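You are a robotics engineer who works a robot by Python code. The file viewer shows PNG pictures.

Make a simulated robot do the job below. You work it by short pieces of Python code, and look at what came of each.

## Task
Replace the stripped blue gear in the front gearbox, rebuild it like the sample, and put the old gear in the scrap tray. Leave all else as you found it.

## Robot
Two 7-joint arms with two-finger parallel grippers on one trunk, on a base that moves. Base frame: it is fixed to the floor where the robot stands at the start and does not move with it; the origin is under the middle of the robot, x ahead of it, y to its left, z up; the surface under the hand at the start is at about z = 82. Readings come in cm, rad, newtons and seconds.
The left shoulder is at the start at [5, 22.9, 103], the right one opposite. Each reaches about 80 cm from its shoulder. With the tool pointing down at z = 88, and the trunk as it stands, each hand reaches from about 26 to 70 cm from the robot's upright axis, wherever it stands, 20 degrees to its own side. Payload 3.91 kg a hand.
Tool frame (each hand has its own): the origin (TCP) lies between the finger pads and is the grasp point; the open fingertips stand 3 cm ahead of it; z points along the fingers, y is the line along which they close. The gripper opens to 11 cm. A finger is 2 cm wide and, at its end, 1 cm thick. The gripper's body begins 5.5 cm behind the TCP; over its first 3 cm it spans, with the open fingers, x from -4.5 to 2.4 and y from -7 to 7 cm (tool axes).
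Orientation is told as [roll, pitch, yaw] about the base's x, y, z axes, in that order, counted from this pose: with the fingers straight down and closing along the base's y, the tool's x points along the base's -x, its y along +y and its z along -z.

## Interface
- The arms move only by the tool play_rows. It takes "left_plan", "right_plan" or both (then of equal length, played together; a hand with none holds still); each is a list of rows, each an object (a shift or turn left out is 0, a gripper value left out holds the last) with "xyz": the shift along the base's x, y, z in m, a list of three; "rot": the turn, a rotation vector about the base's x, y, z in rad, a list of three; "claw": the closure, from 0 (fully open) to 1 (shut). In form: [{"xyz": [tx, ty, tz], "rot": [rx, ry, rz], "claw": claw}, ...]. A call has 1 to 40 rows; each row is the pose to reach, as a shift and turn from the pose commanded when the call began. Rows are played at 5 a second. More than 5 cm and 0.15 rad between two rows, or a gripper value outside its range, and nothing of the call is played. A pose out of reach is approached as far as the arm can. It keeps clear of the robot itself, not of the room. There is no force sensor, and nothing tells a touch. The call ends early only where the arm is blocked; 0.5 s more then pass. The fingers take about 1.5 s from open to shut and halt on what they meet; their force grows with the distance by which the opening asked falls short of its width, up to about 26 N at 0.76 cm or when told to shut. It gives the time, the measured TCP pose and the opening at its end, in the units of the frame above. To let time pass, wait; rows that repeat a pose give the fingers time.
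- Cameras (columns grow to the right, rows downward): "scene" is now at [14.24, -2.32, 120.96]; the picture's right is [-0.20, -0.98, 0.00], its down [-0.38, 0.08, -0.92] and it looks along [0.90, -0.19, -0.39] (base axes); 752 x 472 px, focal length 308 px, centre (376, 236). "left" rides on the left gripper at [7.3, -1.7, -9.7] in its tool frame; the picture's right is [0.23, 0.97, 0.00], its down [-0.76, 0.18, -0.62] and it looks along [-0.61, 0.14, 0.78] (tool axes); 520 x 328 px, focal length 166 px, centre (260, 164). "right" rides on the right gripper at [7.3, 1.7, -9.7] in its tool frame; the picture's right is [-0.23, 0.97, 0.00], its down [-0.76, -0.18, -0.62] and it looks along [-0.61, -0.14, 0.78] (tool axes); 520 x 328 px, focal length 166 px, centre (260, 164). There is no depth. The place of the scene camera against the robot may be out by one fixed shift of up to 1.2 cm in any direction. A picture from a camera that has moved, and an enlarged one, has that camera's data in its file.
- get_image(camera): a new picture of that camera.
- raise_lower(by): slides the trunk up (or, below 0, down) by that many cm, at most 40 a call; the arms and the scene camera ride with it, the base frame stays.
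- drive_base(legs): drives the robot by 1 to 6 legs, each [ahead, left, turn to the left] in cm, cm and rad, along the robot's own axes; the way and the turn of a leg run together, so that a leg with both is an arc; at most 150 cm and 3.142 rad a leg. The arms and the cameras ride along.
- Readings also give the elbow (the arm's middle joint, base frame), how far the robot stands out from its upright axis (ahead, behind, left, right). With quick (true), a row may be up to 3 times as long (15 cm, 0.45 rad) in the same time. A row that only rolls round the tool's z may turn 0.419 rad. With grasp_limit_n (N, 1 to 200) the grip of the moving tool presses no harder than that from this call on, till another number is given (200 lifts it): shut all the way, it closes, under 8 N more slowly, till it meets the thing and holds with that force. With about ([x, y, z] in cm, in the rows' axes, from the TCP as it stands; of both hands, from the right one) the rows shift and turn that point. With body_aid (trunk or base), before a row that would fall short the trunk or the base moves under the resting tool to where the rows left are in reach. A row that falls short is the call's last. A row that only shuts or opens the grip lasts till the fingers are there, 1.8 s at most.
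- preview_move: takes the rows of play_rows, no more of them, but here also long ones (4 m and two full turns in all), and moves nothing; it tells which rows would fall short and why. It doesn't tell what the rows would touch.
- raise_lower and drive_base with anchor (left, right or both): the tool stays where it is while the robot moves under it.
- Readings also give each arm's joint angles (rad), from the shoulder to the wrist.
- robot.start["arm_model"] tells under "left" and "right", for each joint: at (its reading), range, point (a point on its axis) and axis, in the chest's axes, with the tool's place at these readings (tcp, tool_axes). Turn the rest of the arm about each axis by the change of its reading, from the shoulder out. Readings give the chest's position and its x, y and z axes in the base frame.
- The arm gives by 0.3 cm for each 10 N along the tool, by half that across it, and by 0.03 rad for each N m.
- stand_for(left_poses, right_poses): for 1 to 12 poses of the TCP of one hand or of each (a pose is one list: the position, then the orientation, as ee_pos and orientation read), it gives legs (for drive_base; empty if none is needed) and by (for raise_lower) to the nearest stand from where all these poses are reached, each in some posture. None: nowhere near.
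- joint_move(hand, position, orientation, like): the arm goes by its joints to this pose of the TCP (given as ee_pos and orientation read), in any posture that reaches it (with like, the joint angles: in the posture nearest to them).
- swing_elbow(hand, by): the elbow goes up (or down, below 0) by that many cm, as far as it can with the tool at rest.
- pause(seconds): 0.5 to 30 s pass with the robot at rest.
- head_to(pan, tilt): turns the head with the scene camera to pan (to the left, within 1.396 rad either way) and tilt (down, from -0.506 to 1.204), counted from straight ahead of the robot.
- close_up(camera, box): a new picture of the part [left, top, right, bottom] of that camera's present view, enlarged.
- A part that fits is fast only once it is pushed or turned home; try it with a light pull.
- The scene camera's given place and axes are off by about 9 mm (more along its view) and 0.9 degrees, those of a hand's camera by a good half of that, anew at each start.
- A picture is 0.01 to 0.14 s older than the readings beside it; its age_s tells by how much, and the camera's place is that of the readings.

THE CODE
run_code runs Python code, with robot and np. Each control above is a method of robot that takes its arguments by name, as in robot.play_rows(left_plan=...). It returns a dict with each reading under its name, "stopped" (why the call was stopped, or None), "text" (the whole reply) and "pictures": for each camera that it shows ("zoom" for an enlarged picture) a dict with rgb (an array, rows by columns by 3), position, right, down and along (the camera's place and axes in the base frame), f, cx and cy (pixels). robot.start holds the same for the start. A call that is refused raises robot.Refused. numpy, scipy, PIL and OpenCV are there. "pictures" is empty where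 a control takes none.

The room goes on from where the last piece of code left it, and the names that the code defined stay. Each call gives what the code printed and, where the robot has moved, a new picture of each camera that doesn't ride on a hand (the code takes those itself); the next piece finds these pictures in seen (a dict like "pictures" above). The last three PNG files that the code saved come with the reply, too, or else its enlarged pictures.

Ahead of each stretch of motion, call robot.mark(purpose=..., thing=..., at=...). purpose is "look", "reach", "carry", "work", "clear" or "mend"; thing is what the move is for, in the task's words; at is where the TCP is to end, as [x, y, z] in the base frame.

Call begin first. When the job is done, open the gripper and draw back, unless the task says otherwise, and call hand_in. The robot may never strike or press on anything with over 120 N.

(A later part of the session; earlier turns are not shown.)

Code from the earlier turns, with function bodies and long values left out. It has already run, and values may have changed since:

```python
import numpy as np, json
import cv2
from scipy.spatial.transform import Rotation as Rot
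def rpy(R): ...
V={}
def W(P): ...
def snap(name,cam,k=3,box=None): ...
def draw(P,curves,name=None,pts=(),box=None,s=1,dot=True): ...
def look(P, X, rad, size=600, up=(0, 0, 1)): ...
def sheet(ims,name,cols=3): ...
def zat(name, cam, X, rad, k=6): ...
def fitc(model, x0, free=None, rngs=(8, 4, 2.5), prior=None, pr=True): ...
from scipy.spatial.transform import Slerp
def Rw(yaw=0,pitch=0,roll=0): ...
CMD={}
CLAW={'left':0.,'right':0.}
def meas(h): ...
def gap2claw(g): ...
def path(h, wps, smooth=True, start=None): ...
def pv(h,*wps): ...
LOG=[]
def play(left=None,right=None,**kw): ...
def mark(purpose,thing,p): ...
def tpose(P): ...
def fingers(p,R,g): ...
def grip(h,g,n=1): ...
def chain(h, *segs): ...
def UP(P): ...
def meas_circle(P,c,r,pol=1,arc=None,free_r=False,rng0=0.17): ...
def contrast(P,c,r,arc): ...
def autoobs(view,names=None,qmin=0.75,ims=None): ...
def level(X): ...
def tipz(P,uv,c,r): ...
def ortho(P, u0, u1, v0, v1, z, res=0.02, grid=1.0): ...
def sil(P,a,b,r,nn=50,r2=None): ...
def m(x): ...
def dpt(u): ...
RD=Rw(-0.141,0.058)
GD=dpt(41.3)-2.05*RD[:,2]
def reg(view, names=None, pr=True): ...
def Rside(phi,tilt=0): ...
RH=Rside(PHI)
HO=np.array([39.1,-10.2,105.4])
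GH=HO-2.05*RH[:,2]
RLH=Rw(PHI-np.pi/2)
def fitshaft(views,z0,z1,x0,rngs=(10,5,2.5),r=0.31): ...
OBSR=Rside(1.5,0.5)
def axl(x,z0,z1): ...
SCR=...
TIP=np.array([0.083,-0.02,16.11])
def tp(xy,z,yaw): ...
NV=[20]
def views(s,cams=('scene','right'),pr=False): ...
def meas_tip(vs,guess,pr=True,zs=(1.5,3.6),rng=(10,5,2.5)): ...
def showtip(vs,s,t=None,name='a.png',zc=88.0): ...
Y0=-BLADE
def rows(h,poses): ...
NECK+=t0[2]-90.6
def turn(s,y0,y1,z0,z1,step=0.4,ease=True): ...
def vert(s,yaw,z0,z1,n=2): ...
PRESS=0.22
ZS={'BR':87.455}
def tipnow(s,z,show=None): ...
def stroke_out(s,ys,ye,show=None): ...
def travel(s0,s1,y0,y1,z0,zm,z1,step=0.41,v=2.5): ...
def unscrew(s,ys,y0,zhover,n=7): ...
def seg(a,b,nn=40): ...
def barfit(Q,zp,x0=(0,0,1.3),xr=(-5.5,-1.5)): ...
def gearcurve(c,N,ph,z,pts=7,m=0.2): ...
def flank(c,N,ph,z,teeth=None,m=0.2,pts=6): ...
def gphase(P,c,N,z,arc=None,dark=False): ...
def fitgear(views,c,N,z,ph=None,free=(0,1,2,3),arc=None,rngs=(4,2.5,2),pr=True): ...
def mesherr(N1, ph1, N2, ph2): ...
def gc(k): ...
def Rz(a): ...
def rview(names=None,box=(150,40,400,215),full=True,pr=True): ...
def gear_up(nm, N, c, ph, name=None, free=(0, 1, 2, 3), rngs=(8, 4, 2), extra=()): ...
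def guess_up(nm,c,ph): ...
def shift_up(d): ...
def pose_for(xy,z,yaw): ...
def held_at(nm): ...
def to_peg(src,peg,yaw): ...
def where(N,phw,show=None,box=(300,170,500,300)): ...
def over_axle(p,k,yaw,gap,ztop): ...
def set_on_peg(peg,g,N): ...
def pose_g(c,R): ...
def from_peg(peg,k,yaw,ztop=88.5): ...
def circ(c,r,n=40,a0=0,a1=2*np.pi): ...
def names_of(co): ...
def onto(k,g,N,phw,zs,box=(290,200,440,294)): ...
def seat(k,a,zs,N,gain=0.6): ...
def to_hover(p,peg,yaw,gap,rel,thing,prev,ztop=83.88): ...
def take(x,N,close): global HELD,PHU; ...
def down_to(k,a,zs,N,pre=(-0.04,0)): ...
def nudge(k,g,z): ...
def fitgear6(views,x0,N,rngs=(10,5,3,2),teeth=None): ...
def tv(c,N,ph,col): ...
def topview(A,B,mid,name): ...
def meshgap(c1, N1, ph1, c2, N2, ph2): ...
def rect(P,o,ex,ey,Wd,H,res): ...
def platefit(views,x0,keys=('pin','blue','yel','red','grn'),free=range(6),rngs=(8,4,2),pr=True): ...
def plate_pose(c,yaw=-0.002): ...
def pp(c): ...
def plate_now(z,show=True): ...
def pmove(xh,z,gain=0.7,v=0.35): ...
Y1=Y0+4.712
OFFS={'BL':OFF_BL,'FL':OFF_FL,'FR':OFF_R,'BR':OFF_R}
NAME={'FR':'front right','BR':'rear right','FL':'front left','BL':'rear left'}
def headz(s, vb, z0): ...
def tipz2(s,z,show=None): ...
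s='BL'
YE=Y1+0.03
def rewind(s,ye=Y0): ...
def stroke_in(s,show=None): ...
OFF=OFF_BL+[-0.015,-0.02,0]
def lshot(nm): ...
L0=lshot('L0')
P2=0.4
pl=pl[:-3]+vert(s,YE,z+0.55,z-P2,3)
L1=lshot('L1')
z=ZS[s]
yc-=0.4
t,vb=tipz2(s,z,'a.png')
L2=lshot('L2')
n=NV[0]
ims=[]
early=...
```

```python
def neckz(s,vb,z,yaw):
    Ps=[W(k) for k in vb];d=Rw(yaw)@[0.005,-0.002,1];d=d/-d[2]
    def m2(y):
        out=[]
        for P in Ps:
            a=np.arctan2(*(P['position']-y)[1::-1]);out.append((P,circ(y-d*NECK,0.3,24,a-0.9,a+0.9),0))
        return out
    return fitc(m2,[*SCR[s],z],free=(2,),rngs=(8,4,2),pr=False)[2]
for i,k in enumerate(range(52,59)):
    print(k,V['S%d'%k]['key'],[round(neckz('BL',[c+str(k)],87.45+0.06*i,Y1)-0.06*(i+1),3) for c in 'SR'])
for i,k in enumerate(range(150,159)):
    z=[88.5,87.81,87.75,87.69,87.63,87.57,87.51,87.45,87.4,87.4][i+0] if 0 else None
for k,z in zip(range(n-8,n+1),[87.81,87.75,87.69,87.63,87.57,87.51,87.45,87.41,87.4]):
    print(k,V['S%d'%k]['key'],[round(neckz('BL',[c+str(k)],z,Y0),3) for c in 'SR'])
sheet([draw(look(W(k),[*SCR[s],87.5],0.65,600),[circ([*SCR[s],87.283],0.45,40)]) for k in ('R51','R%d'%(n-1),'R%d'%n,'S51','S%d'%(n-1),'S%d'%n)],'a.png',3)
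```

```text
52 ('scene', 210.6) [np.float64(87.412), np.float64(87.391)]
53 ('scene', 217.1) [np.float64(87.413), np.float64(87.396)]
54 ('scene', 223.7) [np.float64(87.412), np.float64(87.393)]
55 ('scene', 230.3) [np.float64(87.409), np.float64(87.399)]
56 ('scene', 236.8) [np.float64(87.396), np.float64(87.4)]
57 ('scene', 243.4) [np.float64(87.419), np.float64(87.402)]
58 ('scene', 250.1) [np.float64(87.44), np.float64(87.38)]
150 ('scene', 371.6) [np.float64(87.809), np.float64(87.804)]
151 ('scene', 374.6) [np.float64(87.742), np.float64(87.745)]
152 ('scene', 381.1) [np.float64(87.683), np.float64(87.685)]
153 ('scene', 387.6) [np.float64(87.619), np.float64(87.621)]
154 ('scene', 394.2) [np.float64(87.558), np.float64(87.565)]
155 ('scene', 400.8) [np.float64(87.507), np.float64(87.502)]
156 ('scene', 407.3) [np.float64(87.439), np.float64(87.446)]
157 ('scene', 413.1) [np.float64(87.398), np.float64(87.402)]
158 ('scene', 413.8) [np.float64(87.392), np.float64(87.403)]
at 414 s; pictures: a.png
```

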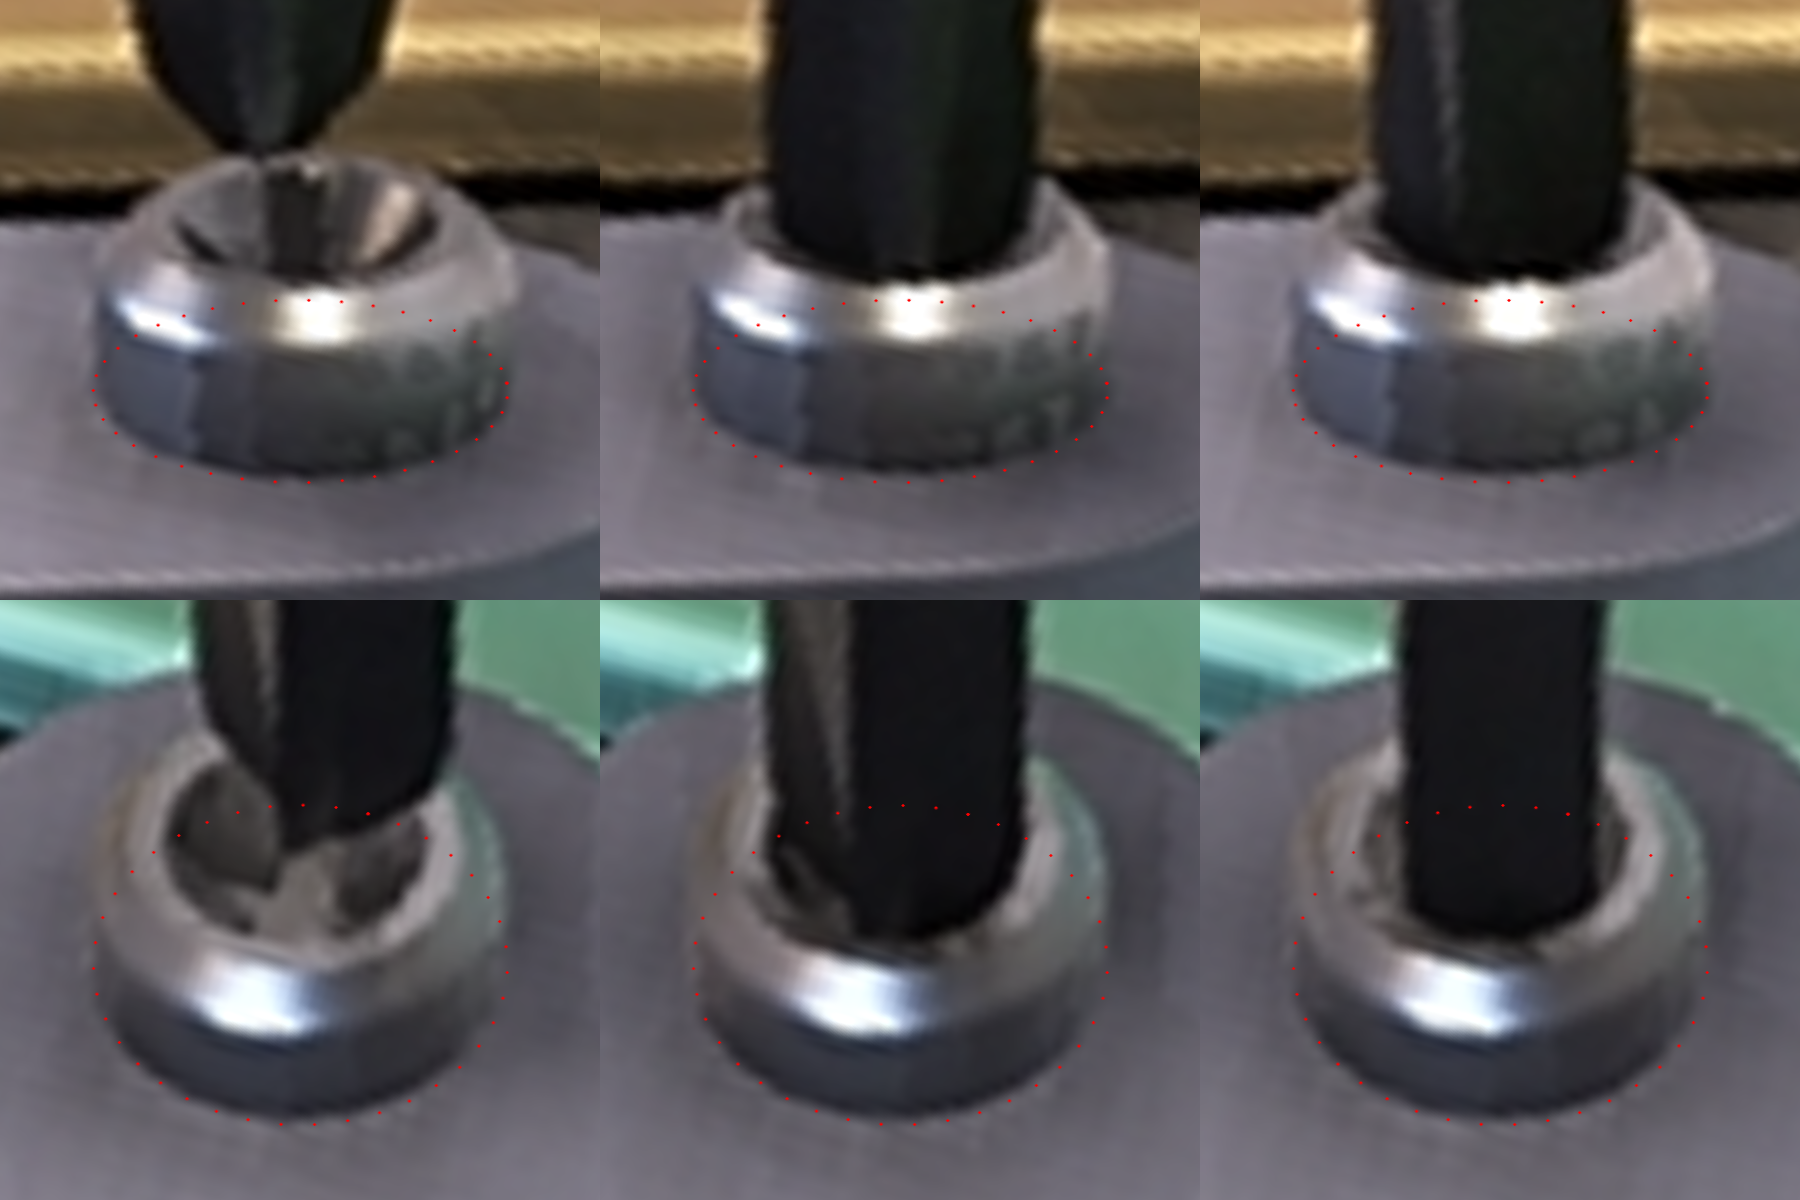

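```python
for l in LOG:
    if l[0]=='left' and (55<l[1]<66 or 240<l[1]<260): print(l[1],rpy(l[2][1])[2].round(3),Rot.from_matrix(l[4]@l[2][1].T).as_rotvec().round(4))
play(left=turn(s,yc,yc-0.385,z-P2,z-P2,step=0.2));yc-=0.385
t,vb=tipz2(s,z,'a.png');print(t[2]-z)
L3=lshot('L3');sheet([L2,L3],'b.png',2)
ims=[]
for k in ('L1','L2','L3'):
    P=V[k];im=P['rgb'][100:220,380:500];ims.append(cv2.resize(im,(600,600),interpolation=cv2.INTER_CUBIC))
sheet(ims,'c.png',3)
```

```text
56.6 -0.187 [ 0.001  0.001 -0.004]
57.3 -0.187 [-0.001  0.002 -0.006]
58.5 -0.187 [ 0.     0.002 -0.006]
59.5 0.613 [ 0.001  0.002 -0.002]
62.0 -1.758 [ 0.006  0.003 -0.003]
65.4 -0.287 [-0.003  0.001 -0.002]
243.4 -1.758 [-0.    -0.001 -0.001]
250.1 -1.758 [-0.003  0.005  0.   ]
252.8 -2.383 [-0.001 -0.005 -0.003]
t414.5 left n2 at [ 39.25  10.98 103.47] rpy [0.003 0.    0.617] err [-0.04 -0.03  0.31] [0.002 0.002 0.019] gap 2.86 q [1.915, 0.616, -1.564, 1.909, -1.234, 1.674, -1.215] H 110.05
   tip BL z 87.4
-0.0002405759691015419
at 414 s; pictures: scene, a.png, b.png, c.png
```

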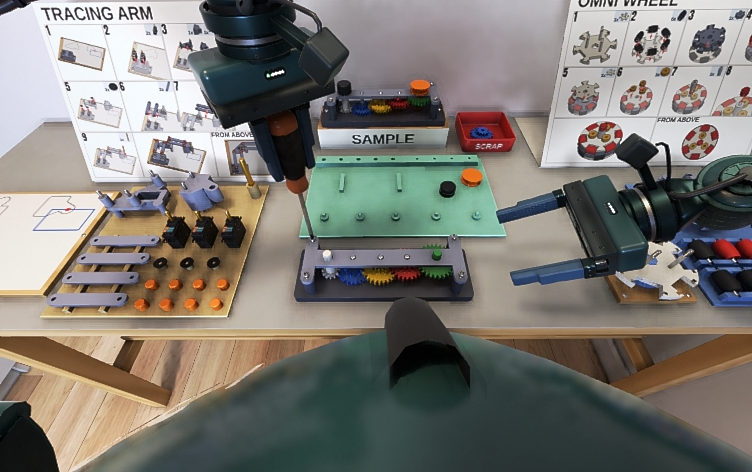

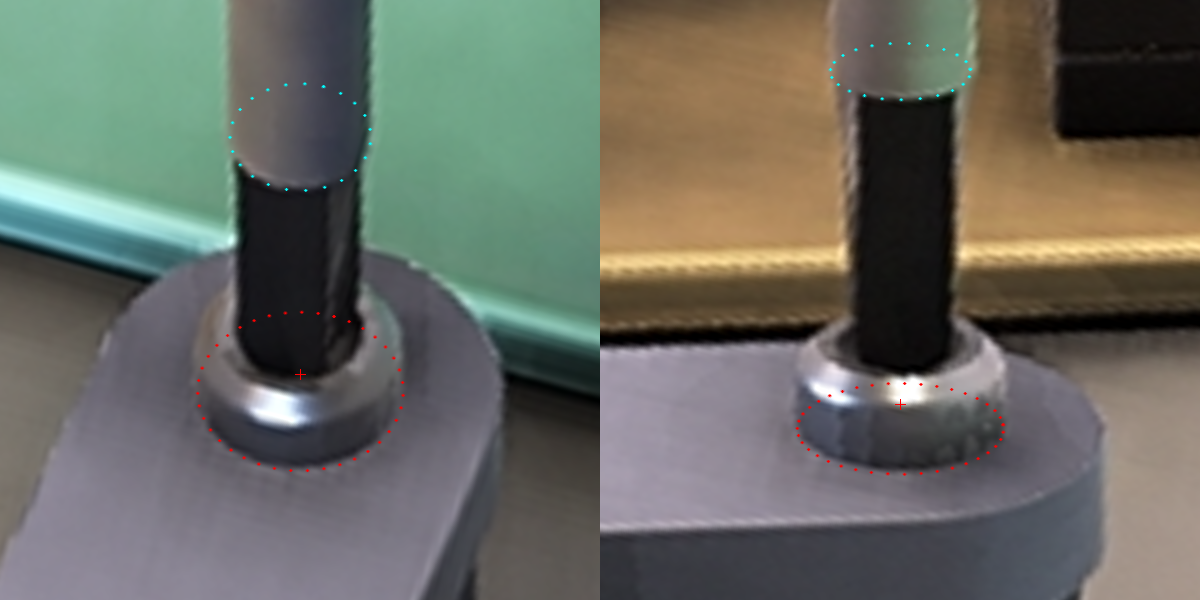

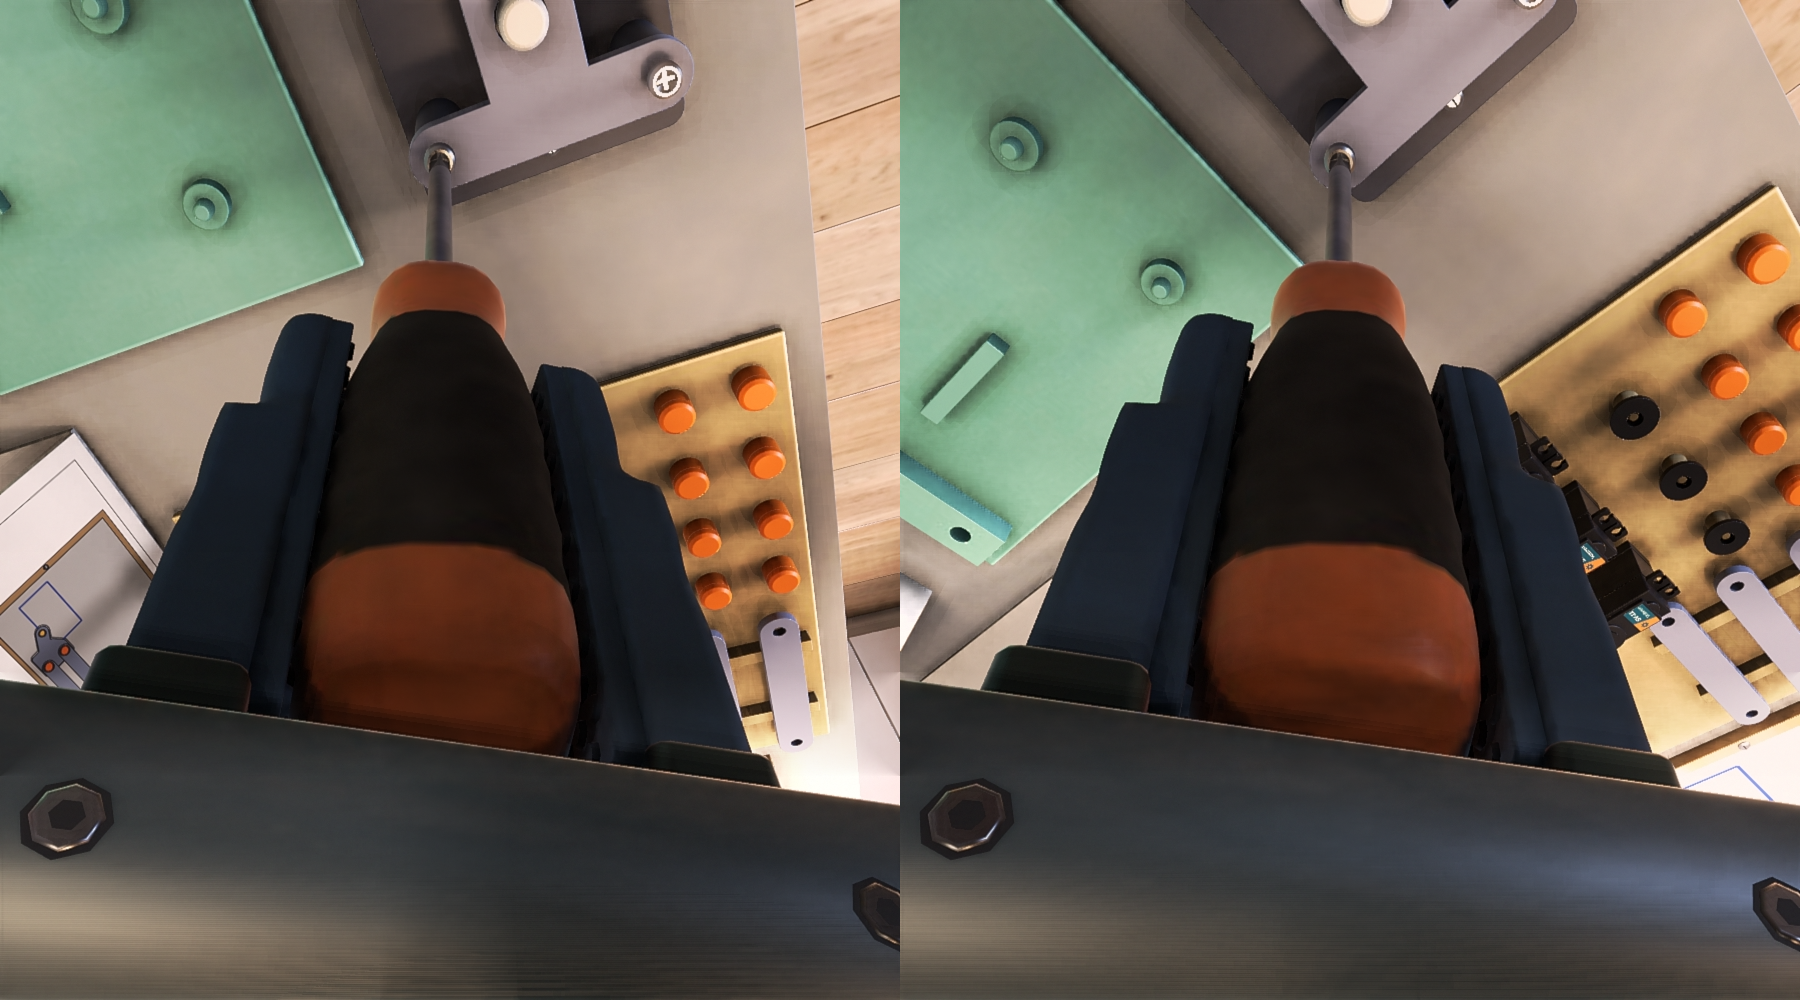

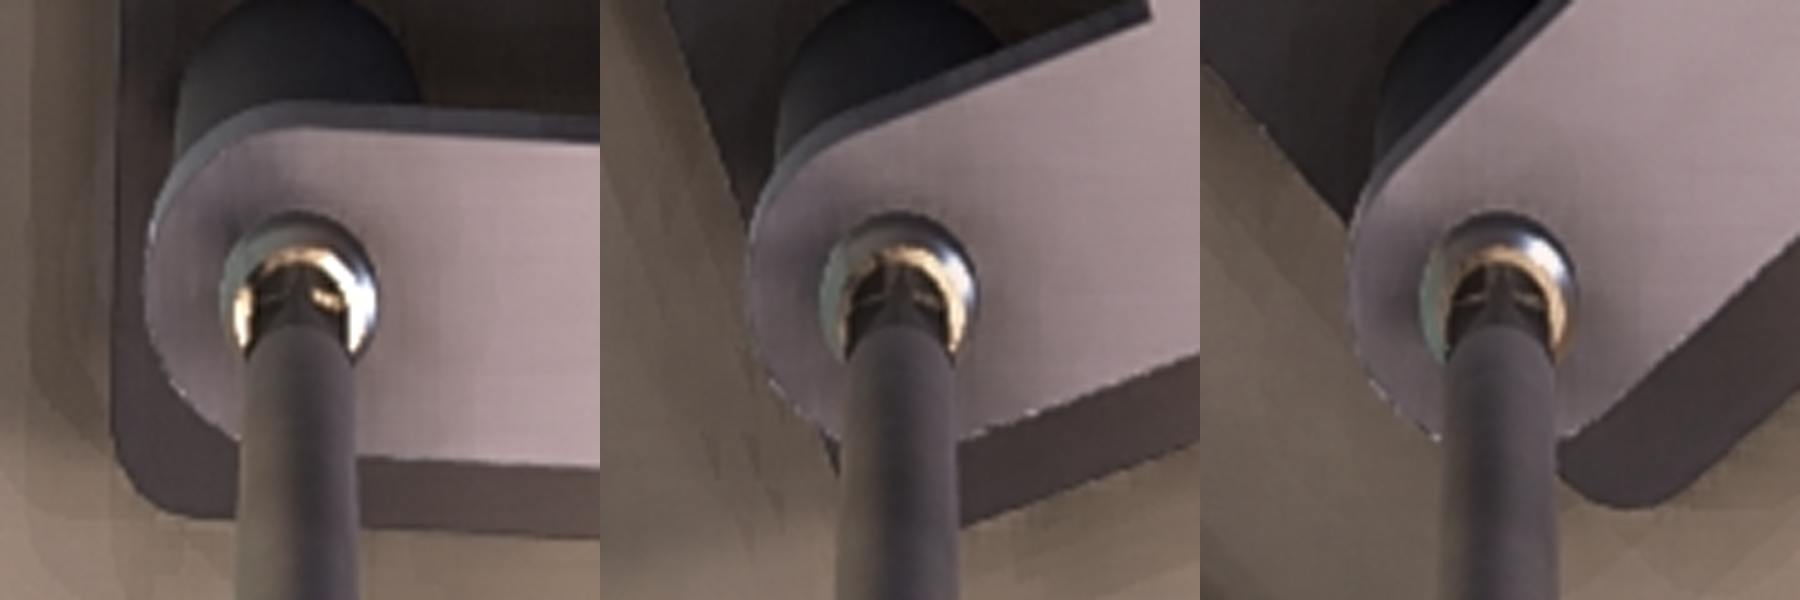

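```python
def goto_screw(s0,s1,yc):
    global OFF
    mark('reach',NAME[s1]+' screw of the gearbox plate, with the screwdriver',tp(SCR[s1],87.8,Y1)['p'])
    pl=vert(s0,yc+0.025,87.4-P2,88.5,3)
    OFF=OFFS[s1].copy()
    pl+=travel(s0,s1,yc+0.025,Y1,88.5,89.8,88.45,v=2.8)
    play(left=pl,quick=True)
    vb=views(s1);sheet([draw(look(W(k),[*SCR[s1],88.3],1.3,600),[circ([*SCR[s1],88.06],0.28,40)],pts=[np.r_[SCR[s1],88.45]]) for k in vb],'a.png');return vb
vb=goto_screw('BL','FR',yc);s='FR'
t=meas_tip(vb,[*SCR[s],88.45]);print(t[:2]-SCR[s])
zat('ZBL1','scene',[*SCR['BL'],87.6],1.5);zat('ZBL2','right',[*SCR['BL'],87.6],1.5)
sheet([ortho(W('ZBL1'),SCR['BL'][0]-0.6,SCR['BL'][0]+0.6,SCR['BL'][1]-0.6,SCR['BL'][1]+0.6,87.66,res=0.002,grid=0)[:599,:599],draw(look(W('ZBL2'),[*SCR['BL'],87.5],0.65,599),[circ([*SCR['BL'],87.283],0.45,40)])],'b.png',2)
```

```text
t417.9 left n16 at [ 32.71 -10.32 104.48] rpy [ 0.001 -0.001 -1.76 ] err [-0.02  0.03 -0.05] [-0.001 -0.001 -0.002] gap 2.86 q [2.508, -0.155, -2.033, 1.597, -0.543, 1.162, 2.663] H 110.03
tip [ 32.805 -10.26   88.447]
[ 0.075 -0.04 ]
at 418 s; pictures: scene, a.png, b.png
```

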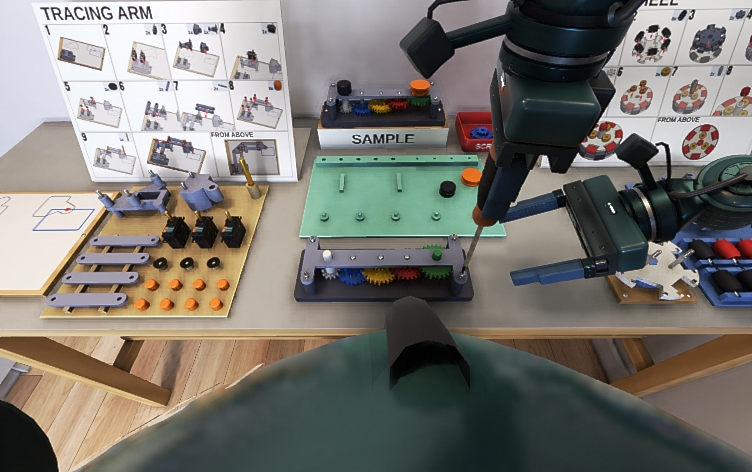

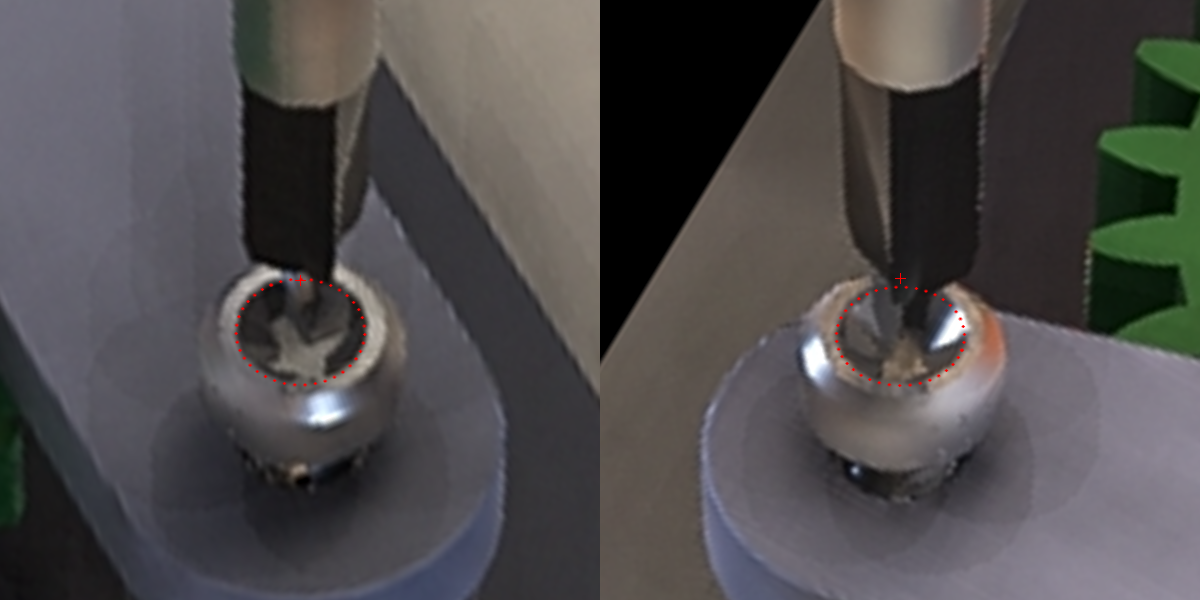

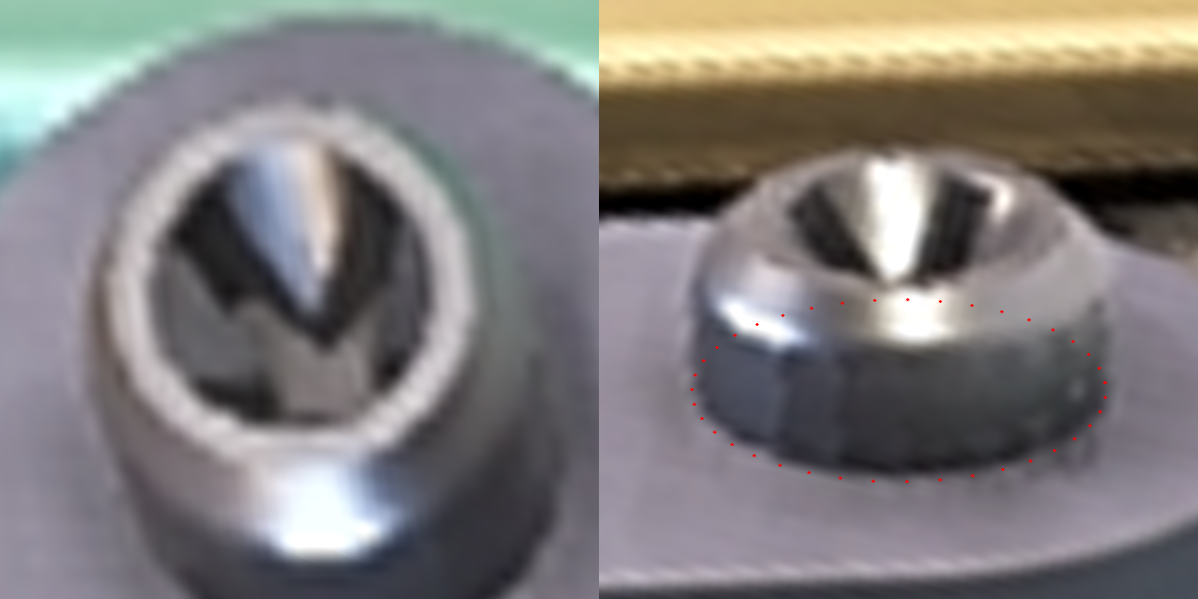

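```python
def yawlag():
    p,R=meas('left');return Rot.from_matrix(R@CMD['left'][1].T).as_rotvec()[2]
def screw_in(s):
    mark('work',NAME[s]+' screw of the gearbox plate',tp(SCR[s],87.4,Y1-np.pi-0.7)['p'])
    z=87.8
    play(left=vert(s,Y1,88.45,z-PRESS-0.02,3)+turn(s,Y1,Y0,z-PRESS-0.02,z-PRESS-0.08,step=0.41))
    t,vb=tipz2(s,z-0.06,'a.png');ZS[s]=t[2];dz=t[2]-z
    for i in range(5):
        if not -0.1<dz<-0.03: print('check',dz);return None
        dz=stroke_in(s,'a.png')
    if not (-0.1<dz<-0.03 and 87.41<ZS[s]<87.48): print('check',dz);return None
    z=ZS[s];pl=rewind(s)[:-3]+vert(s,YE,z+0.55,z-P2,3);ya=Y1-np.pi;yc=ya-0.7
    play(left=pl+turn(s,YE,ya,z-P2,z-P2-0.04,step=0.41,ease=False)+turn(s,ya,yc,z-P2-0.04,z-P2-0.04,step=0.24))
    t,vb=tipz2(s,z-0.04,'a.png');ZS[s]=t[2];print('lag',yawlag());return yc
OFF=OFF+[-0.03,0.015,0]
yc=screw_in('FR')
```

```text
t421.6 left n16 at [ 32.76 -10.25 103.8 ] rpy [-0.001 -0.004 -0.188] err [-0.02 -0.01  0.22] [-0.002 -0.004 -0.001] gap 2.88 q [1.857, -0.045, -1.429, 1.614, -1.283, 1.679, -1.632] H 109.95
   tip FR z 87.729
t428.2 left n31 at [ 32.74 -10.25 103.79] rpy [ 0.004 -0.009 -0.184] err [-0.04 -0.01  0.29] [ 0.002 -0.01   0.003] gap 2.88 q [1.869, -0.049, -1.447, 1.616, -1.274, 1.665, -1.63] H 110.07
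   tip FR z 87.662
t435.0 left n31 at [ 32.86 -10.18 103.6 ] rpy [ 0.001 -0.003 -0.189] err [0.08 0.06 0.16] [ 0.    -0.003 -0.002] gap 2.88 q [1.871, -0.045, -1.445, 1.614, -1.271, 1.665, -1.637] H 109.88
   tip FR z 87.604
t441.5 left n31 at [ 32.78 -10.08 103.64] rpy [ 0.001 -0.002 -0.186] err [-0.01  0.16  0.26] [ 0.001 -0.002  0.001] gap 2.88 q [1.868, -0.047, -1.447, 1.611, -1.269, 1.665, -1.635] H 109.91
   tip FR z 87.539
t448.0 left n31 at [ 32.82 -10.26 103.6 ] rpy [-0.001 -0.007 -0.182] err [ 0.04 -0.02  0.29] [-0.002 -0.007  0.005] gap 2.88 q [1.869, -0.042, -1.447, 1.62, -1.272, 1.66, -1.628] H 109.91
   tip FR z 87.488
t454.6 left n31 at [ 32.8  -10.17 103.6 ] rpy [-0.001 -0.003 -0.183] err [0.02 0.07 0.34] [-0.002 -0.003  0.004] gap 2.88 q [1.881, -0.044, -1.461, 1.614, -1.258, 1.648, -1.637] H 109.88
   tip FR z 87.424
t460.9 left n29 at [ 32.94 -10.19 103.49] rpy [-0.004  0.001  0.701] err [ 0.19 -0.01  0.43] [-0.004 -0.002  0.018] gap 2.88 q [1.957, -0.031, -1.532, 1.621, -1.187, 1.573, -0.78] H 109.85
   tip FR z 87.388
lag 0.017594628666611253
at 461 s; pictures: scene, a.png
```

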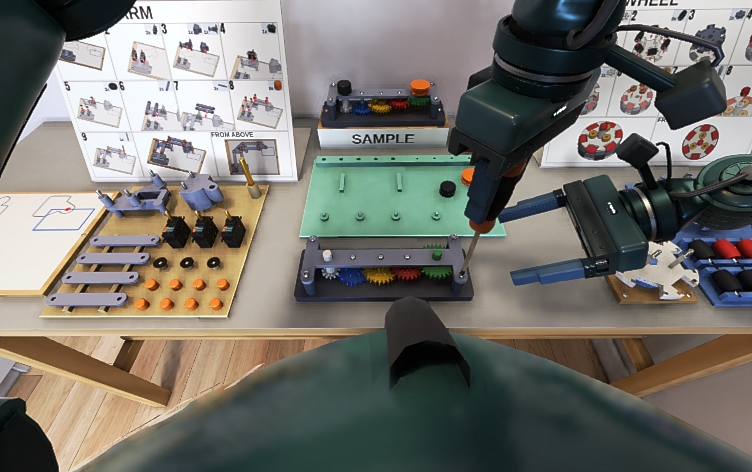

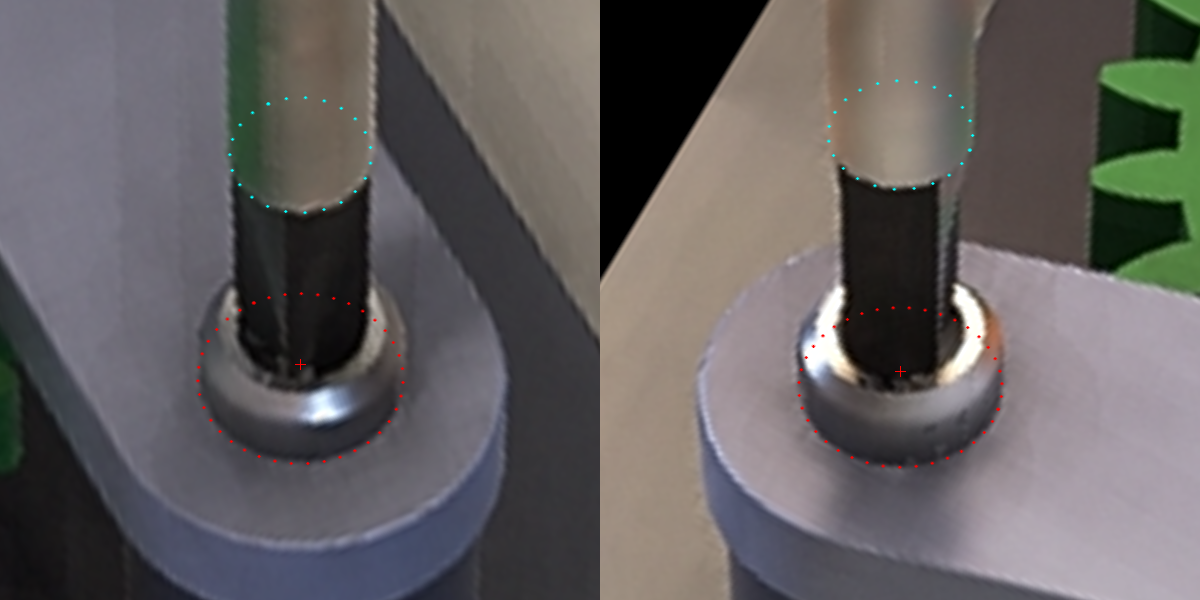

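```python
vb=goto_screw('FR','FL',yc);s='FL'
```

```text
t464.5 left n16 at [ 32.73  10.89 104.63] rpy [-0.001  0.002 -1.759] err [-0.06  0.08  0.02] [ 0.002  0.001 -0.001] gap 2.88 q [2.613, 0.496, -2.208, 2.124, -0.778, 1.19, 2.548] H 109.91
at 465 s; pictures: scene, a.png
```

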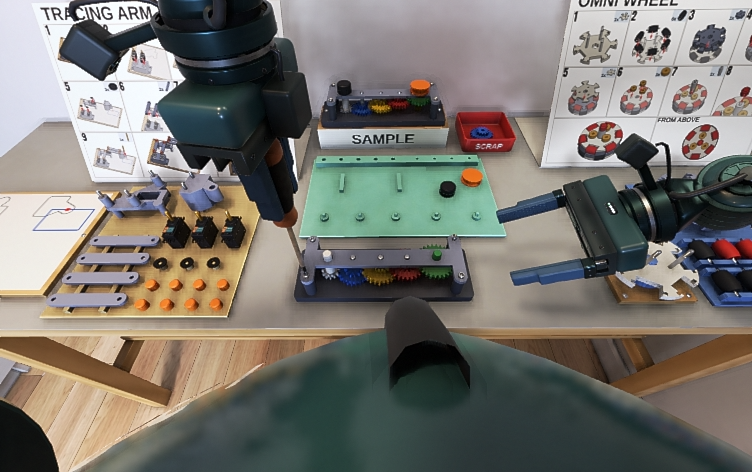

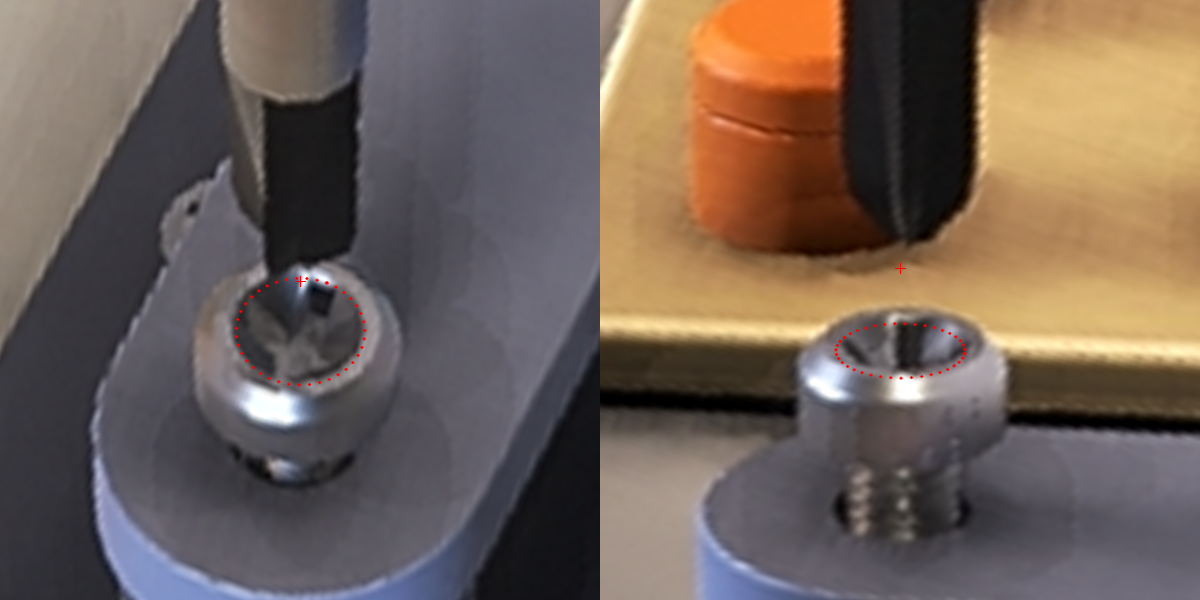

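```python
OFF=OFF+[0,0,-0.05]
yc=screw_in('FL')
```

```text
t468.2 left n16 at [ 32.89  10.92 103.85] rpy [ 0.004  0.    -0.19 ] err [0.02 0.02 0.24] [ 0.004 -0.001 -0.003] gap 2.88 q [1.937, 0.661, -1.497, 2.133, -1.166, 1.667, -1.829] H 109.89
   tip FL z 87.738
t474.7 left n31 at [ 32.96  10.94 103.69] rpy [ 0.002  0.    -0.188] err [0.09 0.04 0.15] [ 0.002 -0.    -0.001] gap 2.88 q [1.943, 0.665, -1.508, 2.135, -1.166, 1.658, -1.829] H 109.94
   tip FL z 87.681
t481.2 left n31 at [ 32.81  11.1  103.68] rpy [ 0.002 -0.004 -0.183] err [-0.06  0.19  0.19] [ 0.001 -0.004  0.004] gap 2.88 q [1.951, 0.667, -1.517, 2.138, -1.166, 1.649, -1.827] H 109.93
   tip FL z 87.62
t487.7 left n31 at [ 32.92  10.82 103.74] rpy [-0.001  0.    -0.188] err [ 0.05 -0.08  0.32] [-0.001  0.    -0.001] gap 2.88 q [1.962, 0.667, -1.525, 2.133, -1.157, 1.646, -1.84] H 109.7
   tip FL z 87.563
t494.3 left n31 at [ 32.84  10.95 103.52] rpy [ 0.001 -0.003 -0.184] err [-0.03  0.04  0.15] [ 0.    -0.003  0.003] gap 2.88 q [1.963, 0.668, -1.538, 2.142, -1.164, 1.635, -1.833] H 109.95
   tip FL z 87.505
t500.9 left n31 at [ 32.89  10.96 103.54] rpy [ 0.005 -0.001 -0.186] err [0.02 0.05 0.23] [ 0.005 -0.002  0.001] gap 2.88 q [1.963, 0.665, -1.543, 2.142, -1.166, 1.632, -1.834] H 110.11
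   tip FL z 87.442
t507.0 left n29 at [ 32.84  10.96 103.49] rpy [ 0.003 -0.005  0.699] err [ 0.   -0.01  0.38] [ 0.005 -0.002  0.016] gap 2.88 q [2.035, 0.663, -1.611, 2.138, -1.133, 1.59, -0.972] H 109.91
   tip FL z 87.393
lag 0.015600109410322277
at 507 s; pictures: scene, a.png
```

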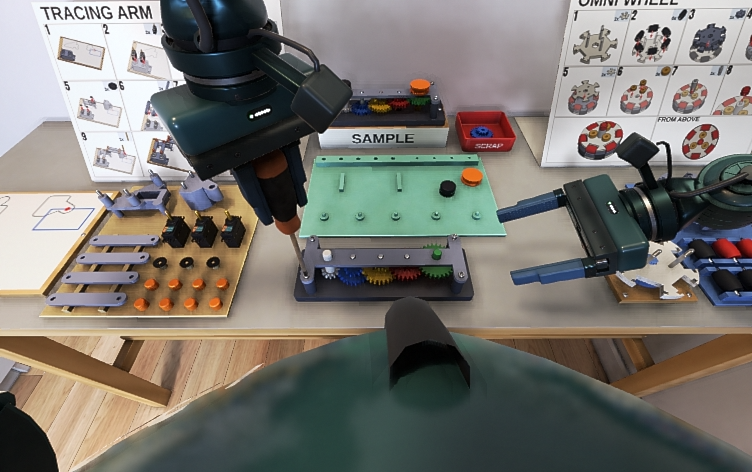

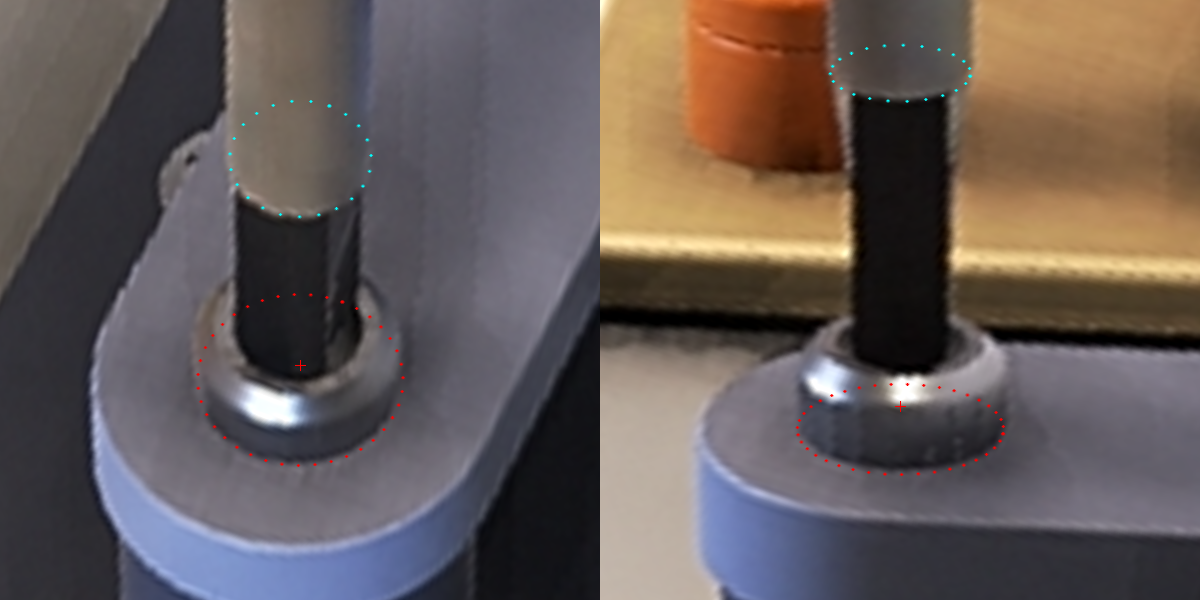

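```python
vb=goto_screw('FL','BR',yc);s='BR'
t=meas_tip(vb,[*SCR[s],88.45]);print(t[:2]-SCR[s])
```

```text
t510.6 left n16 at [ 39.21 -10.24 104.31] rpy [ 0.001  0.002 -1.758] err [ 0.07  0.13 -0.22] [ 0.002 -0.001  0.   ] gap 2.88 q [2.435, -0.208, -2.159, 1.381, -0.504, 1.22, 2.487] H 109.94
tip [ 39.295 -10.251  88.327]
[ 0.165 -0.011]
at 511 s; pictures: scene, a.png
```

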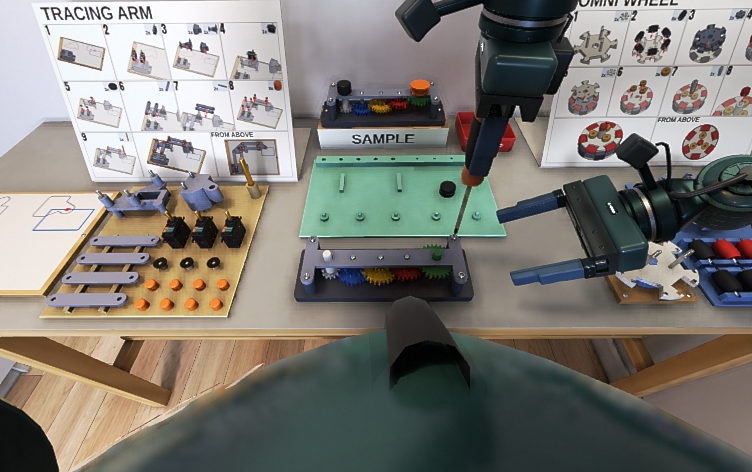

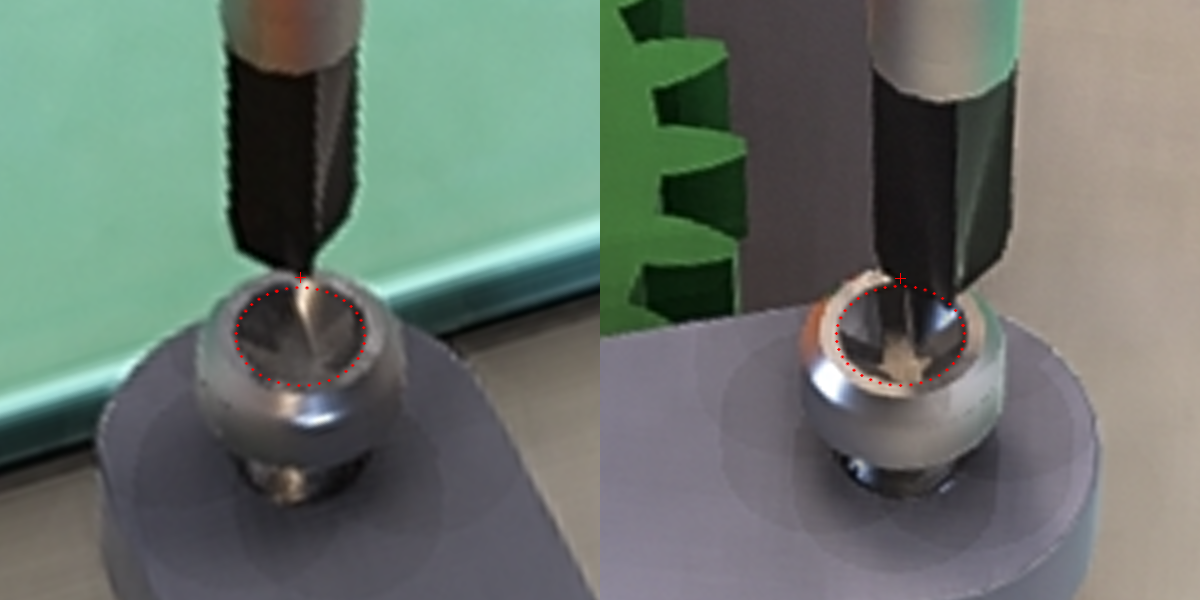

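```python
OFF=OFF+[-0.08,0.0,0.02]
yc=screw_in('BR')
```

```text
t514.3 left n16 at [ 39.17 -10.08 103.88] rpy [ 0.003 -0.004 -0.187] err [0.04 0.2  0.28] [ 0.002 -0.004  0.   ] gap 2.88 q [1.894, -0.054, -1.529, 1.398, -1.262, 1.648, -1.855] H 109.96
   tip BR z 87.722
t521.1 left n31 at [ 39.22 -10.1  103.67] rpy [-0.002 -0.005 -0.192] err [0.09 0.18 0.15] [-0.003 -0.005 -0.005] gap 2.88 q [1.89, -0.052, -1.529, 1.403, -1.264, 1.642, -1.859] H 110.2
   tip BR z 87.665
t527.7 left n31 at [ 39.22 -10.1  103.67] rpy [-0.001  0.001 -0.182] err [0.08 0.17 0.21] [-0.001  0.001  0.005] gap 2.88 q [1.895, -0.052, -1.532, 1.396, -1.255, 1.642, -1.857] H 109.93
   tip BR z 87.609
t534.3 left n31 at [ 39.16 -10.31 103.69] rpy [ 0.002 -0.001 -0.183] err [ 0.03 -0.03  0.29] [ 0.002 -0.001  0.004] gap 2.88 q [1.888, -0.056, -1.531, 1.396, -1.264, 1.646, -1.854] H 110.06
   tip BR z 87.546
t540.9 left n31 at [ 39.27 -10.31 103.61] rpy [ 0.     0.    -0.185] err [ 0.13 -0.03  0.27] [0.    0.    0.002] gap 2.88 q [1.897, -0.054, -1.541, 1.396, -1.251, 1.637, -1.861] H 110.09
   tip BR z 87.487
t547.4 left n31 at [ 39.19 -10.22 103.57] rpy [ 0.004 -0.01  -0.181] err [0.06 0.05 0.29] [ 0.002 -0.011  0.006] gap 2.88 q [1.894, -0.054, -1.534, 1.407, -1.265, 1.641, -1.847] H 110.08
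   tip BR z 87.419
t553.5 left n29 at [ 39.26 -10.21 103.48] rpy [-0.003 -0.004  0.699] err [0.16 0.01 0.41] [ 0.    -0.005  0.016] gap 2.88 q [1.962, -0.052, -1.616, 1.403, -1.18, 1.574, -0.993] H 109.91
   tip BR z 87.381
lag 0.01558662110488449
at 553 s; pictures: scene, a.png
```

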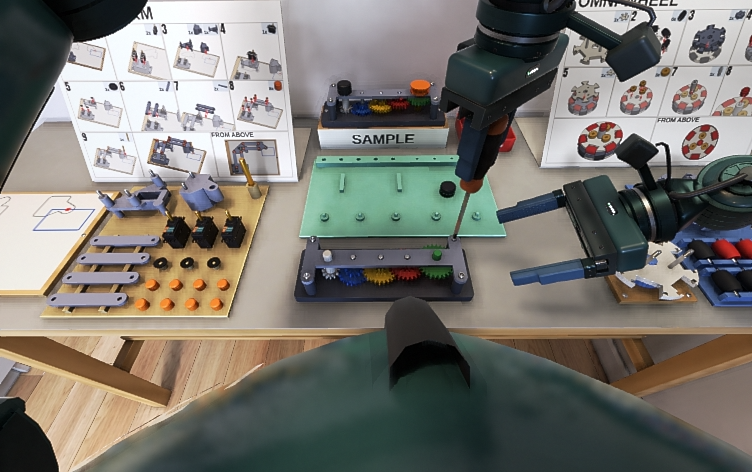

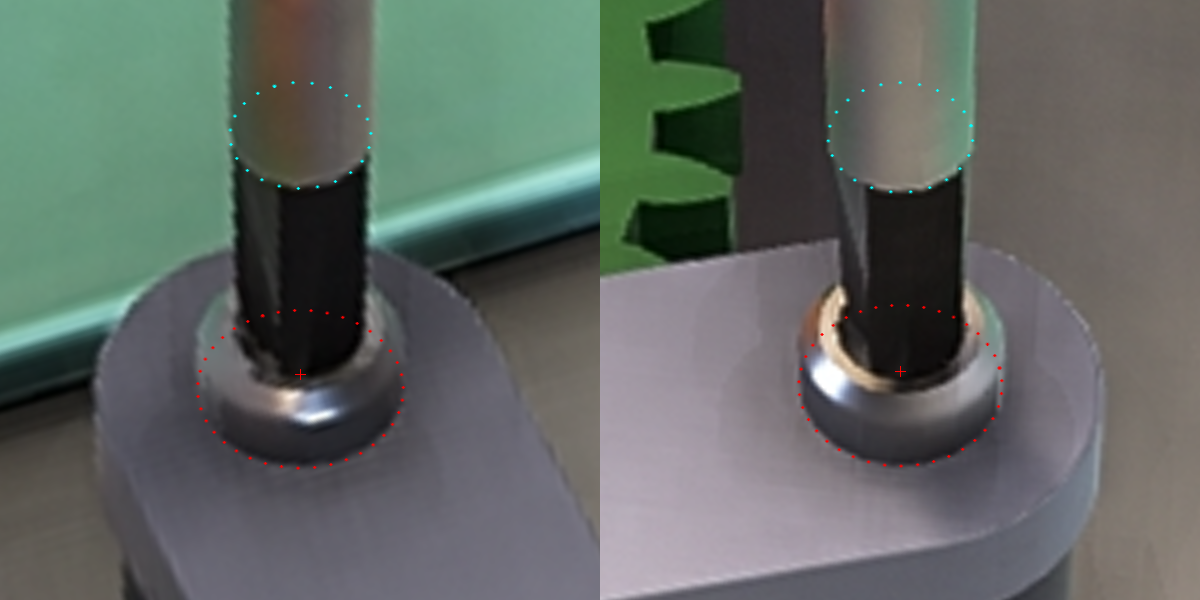

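```python
print(GH,HO,GD,rpy(RD),rpy(RLH))
PLH=np.array([39.11,-10.19,106.7])
lp=vert('BR',yc+0.025,87.4-P2,88.6,2)
lp+=path('left',[dict(p=PLH,R=RLH,v=1.0)],start=lp[-1])
pre=GH-5.0*RH[:,2]
rp=[(CMD['right'][0],CMD['right'][1],CLAW['right'])]*2+chain('right',[dict(p=[36.2,-19.0,100.5],R=Slerp([0,1],Rot.from_matrix([OBSR,RH]))(0.7).as_matrix(),gap=6,v=2.6),dict(p=pre+[0,-0.6,0],R=RH,gap=4.8,v=2.0),dict(p=pre,v=1.0)])
print(len(lp),len(rp))
mark('carry','screwdriver back to the right hand',PLH)
play(left=lp,right=rp)
snap('HO1','right',3);snap('HO2','scene',3,[380,0,700,260])
pl_,Rl_=meas('left');axis=np.array([pl_+Rl_@(TIP*[1,1,0]+[0,0,k]) for k in np.linspace(-4,16,60)])
pr_,Rr_=meas('right');line=np.array([pr_+Rr_@[0,0,k] for k in np.linspace(0,7.05,30)])
print('driver axis in right tool',Rr_.T@(pl_+Rl_@[0.03,0,1.3]-pr_))
draw(W('HO1'),[axis,line],'a.png');draw(W('HO2'),[axis,line],'b.png')
```

```text
[ 38.651 -12.2   105.4  ] [ 39.1 -10.2 105.4] [ 41.418 -26.463  85.433] [ 0.     0.058 -0.141] [ 0.     0.    -0.221]
11 11
t556.2 left n11 at [ 39.08 -10.27 106.71] rpy [ 0.001  0.004 -0.223] err [-0.03 -0.08  0.01] [ 0.002  0.004 -0.002] gap 2.88 q [1.939, -0.063, -1.494, 1.349, -1.218, 1.7, -1.916] H 109.89
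t556.2 right n11 at [ 37.58 -17.11 105.34] rpy [-0.642  1.567 -2.432] err [ 0.02 -0.03 -0.06] [-0.002  0.003  0.002] gap 4.81 q [0.956, 1.473, -1.091, 2.189, -0.028, 0.651, -1.688] H 109.89
driver axis in right tool [ 0.091 -0.059  7.006]
at 556 s; pictures: scene, a.png, b.png
```

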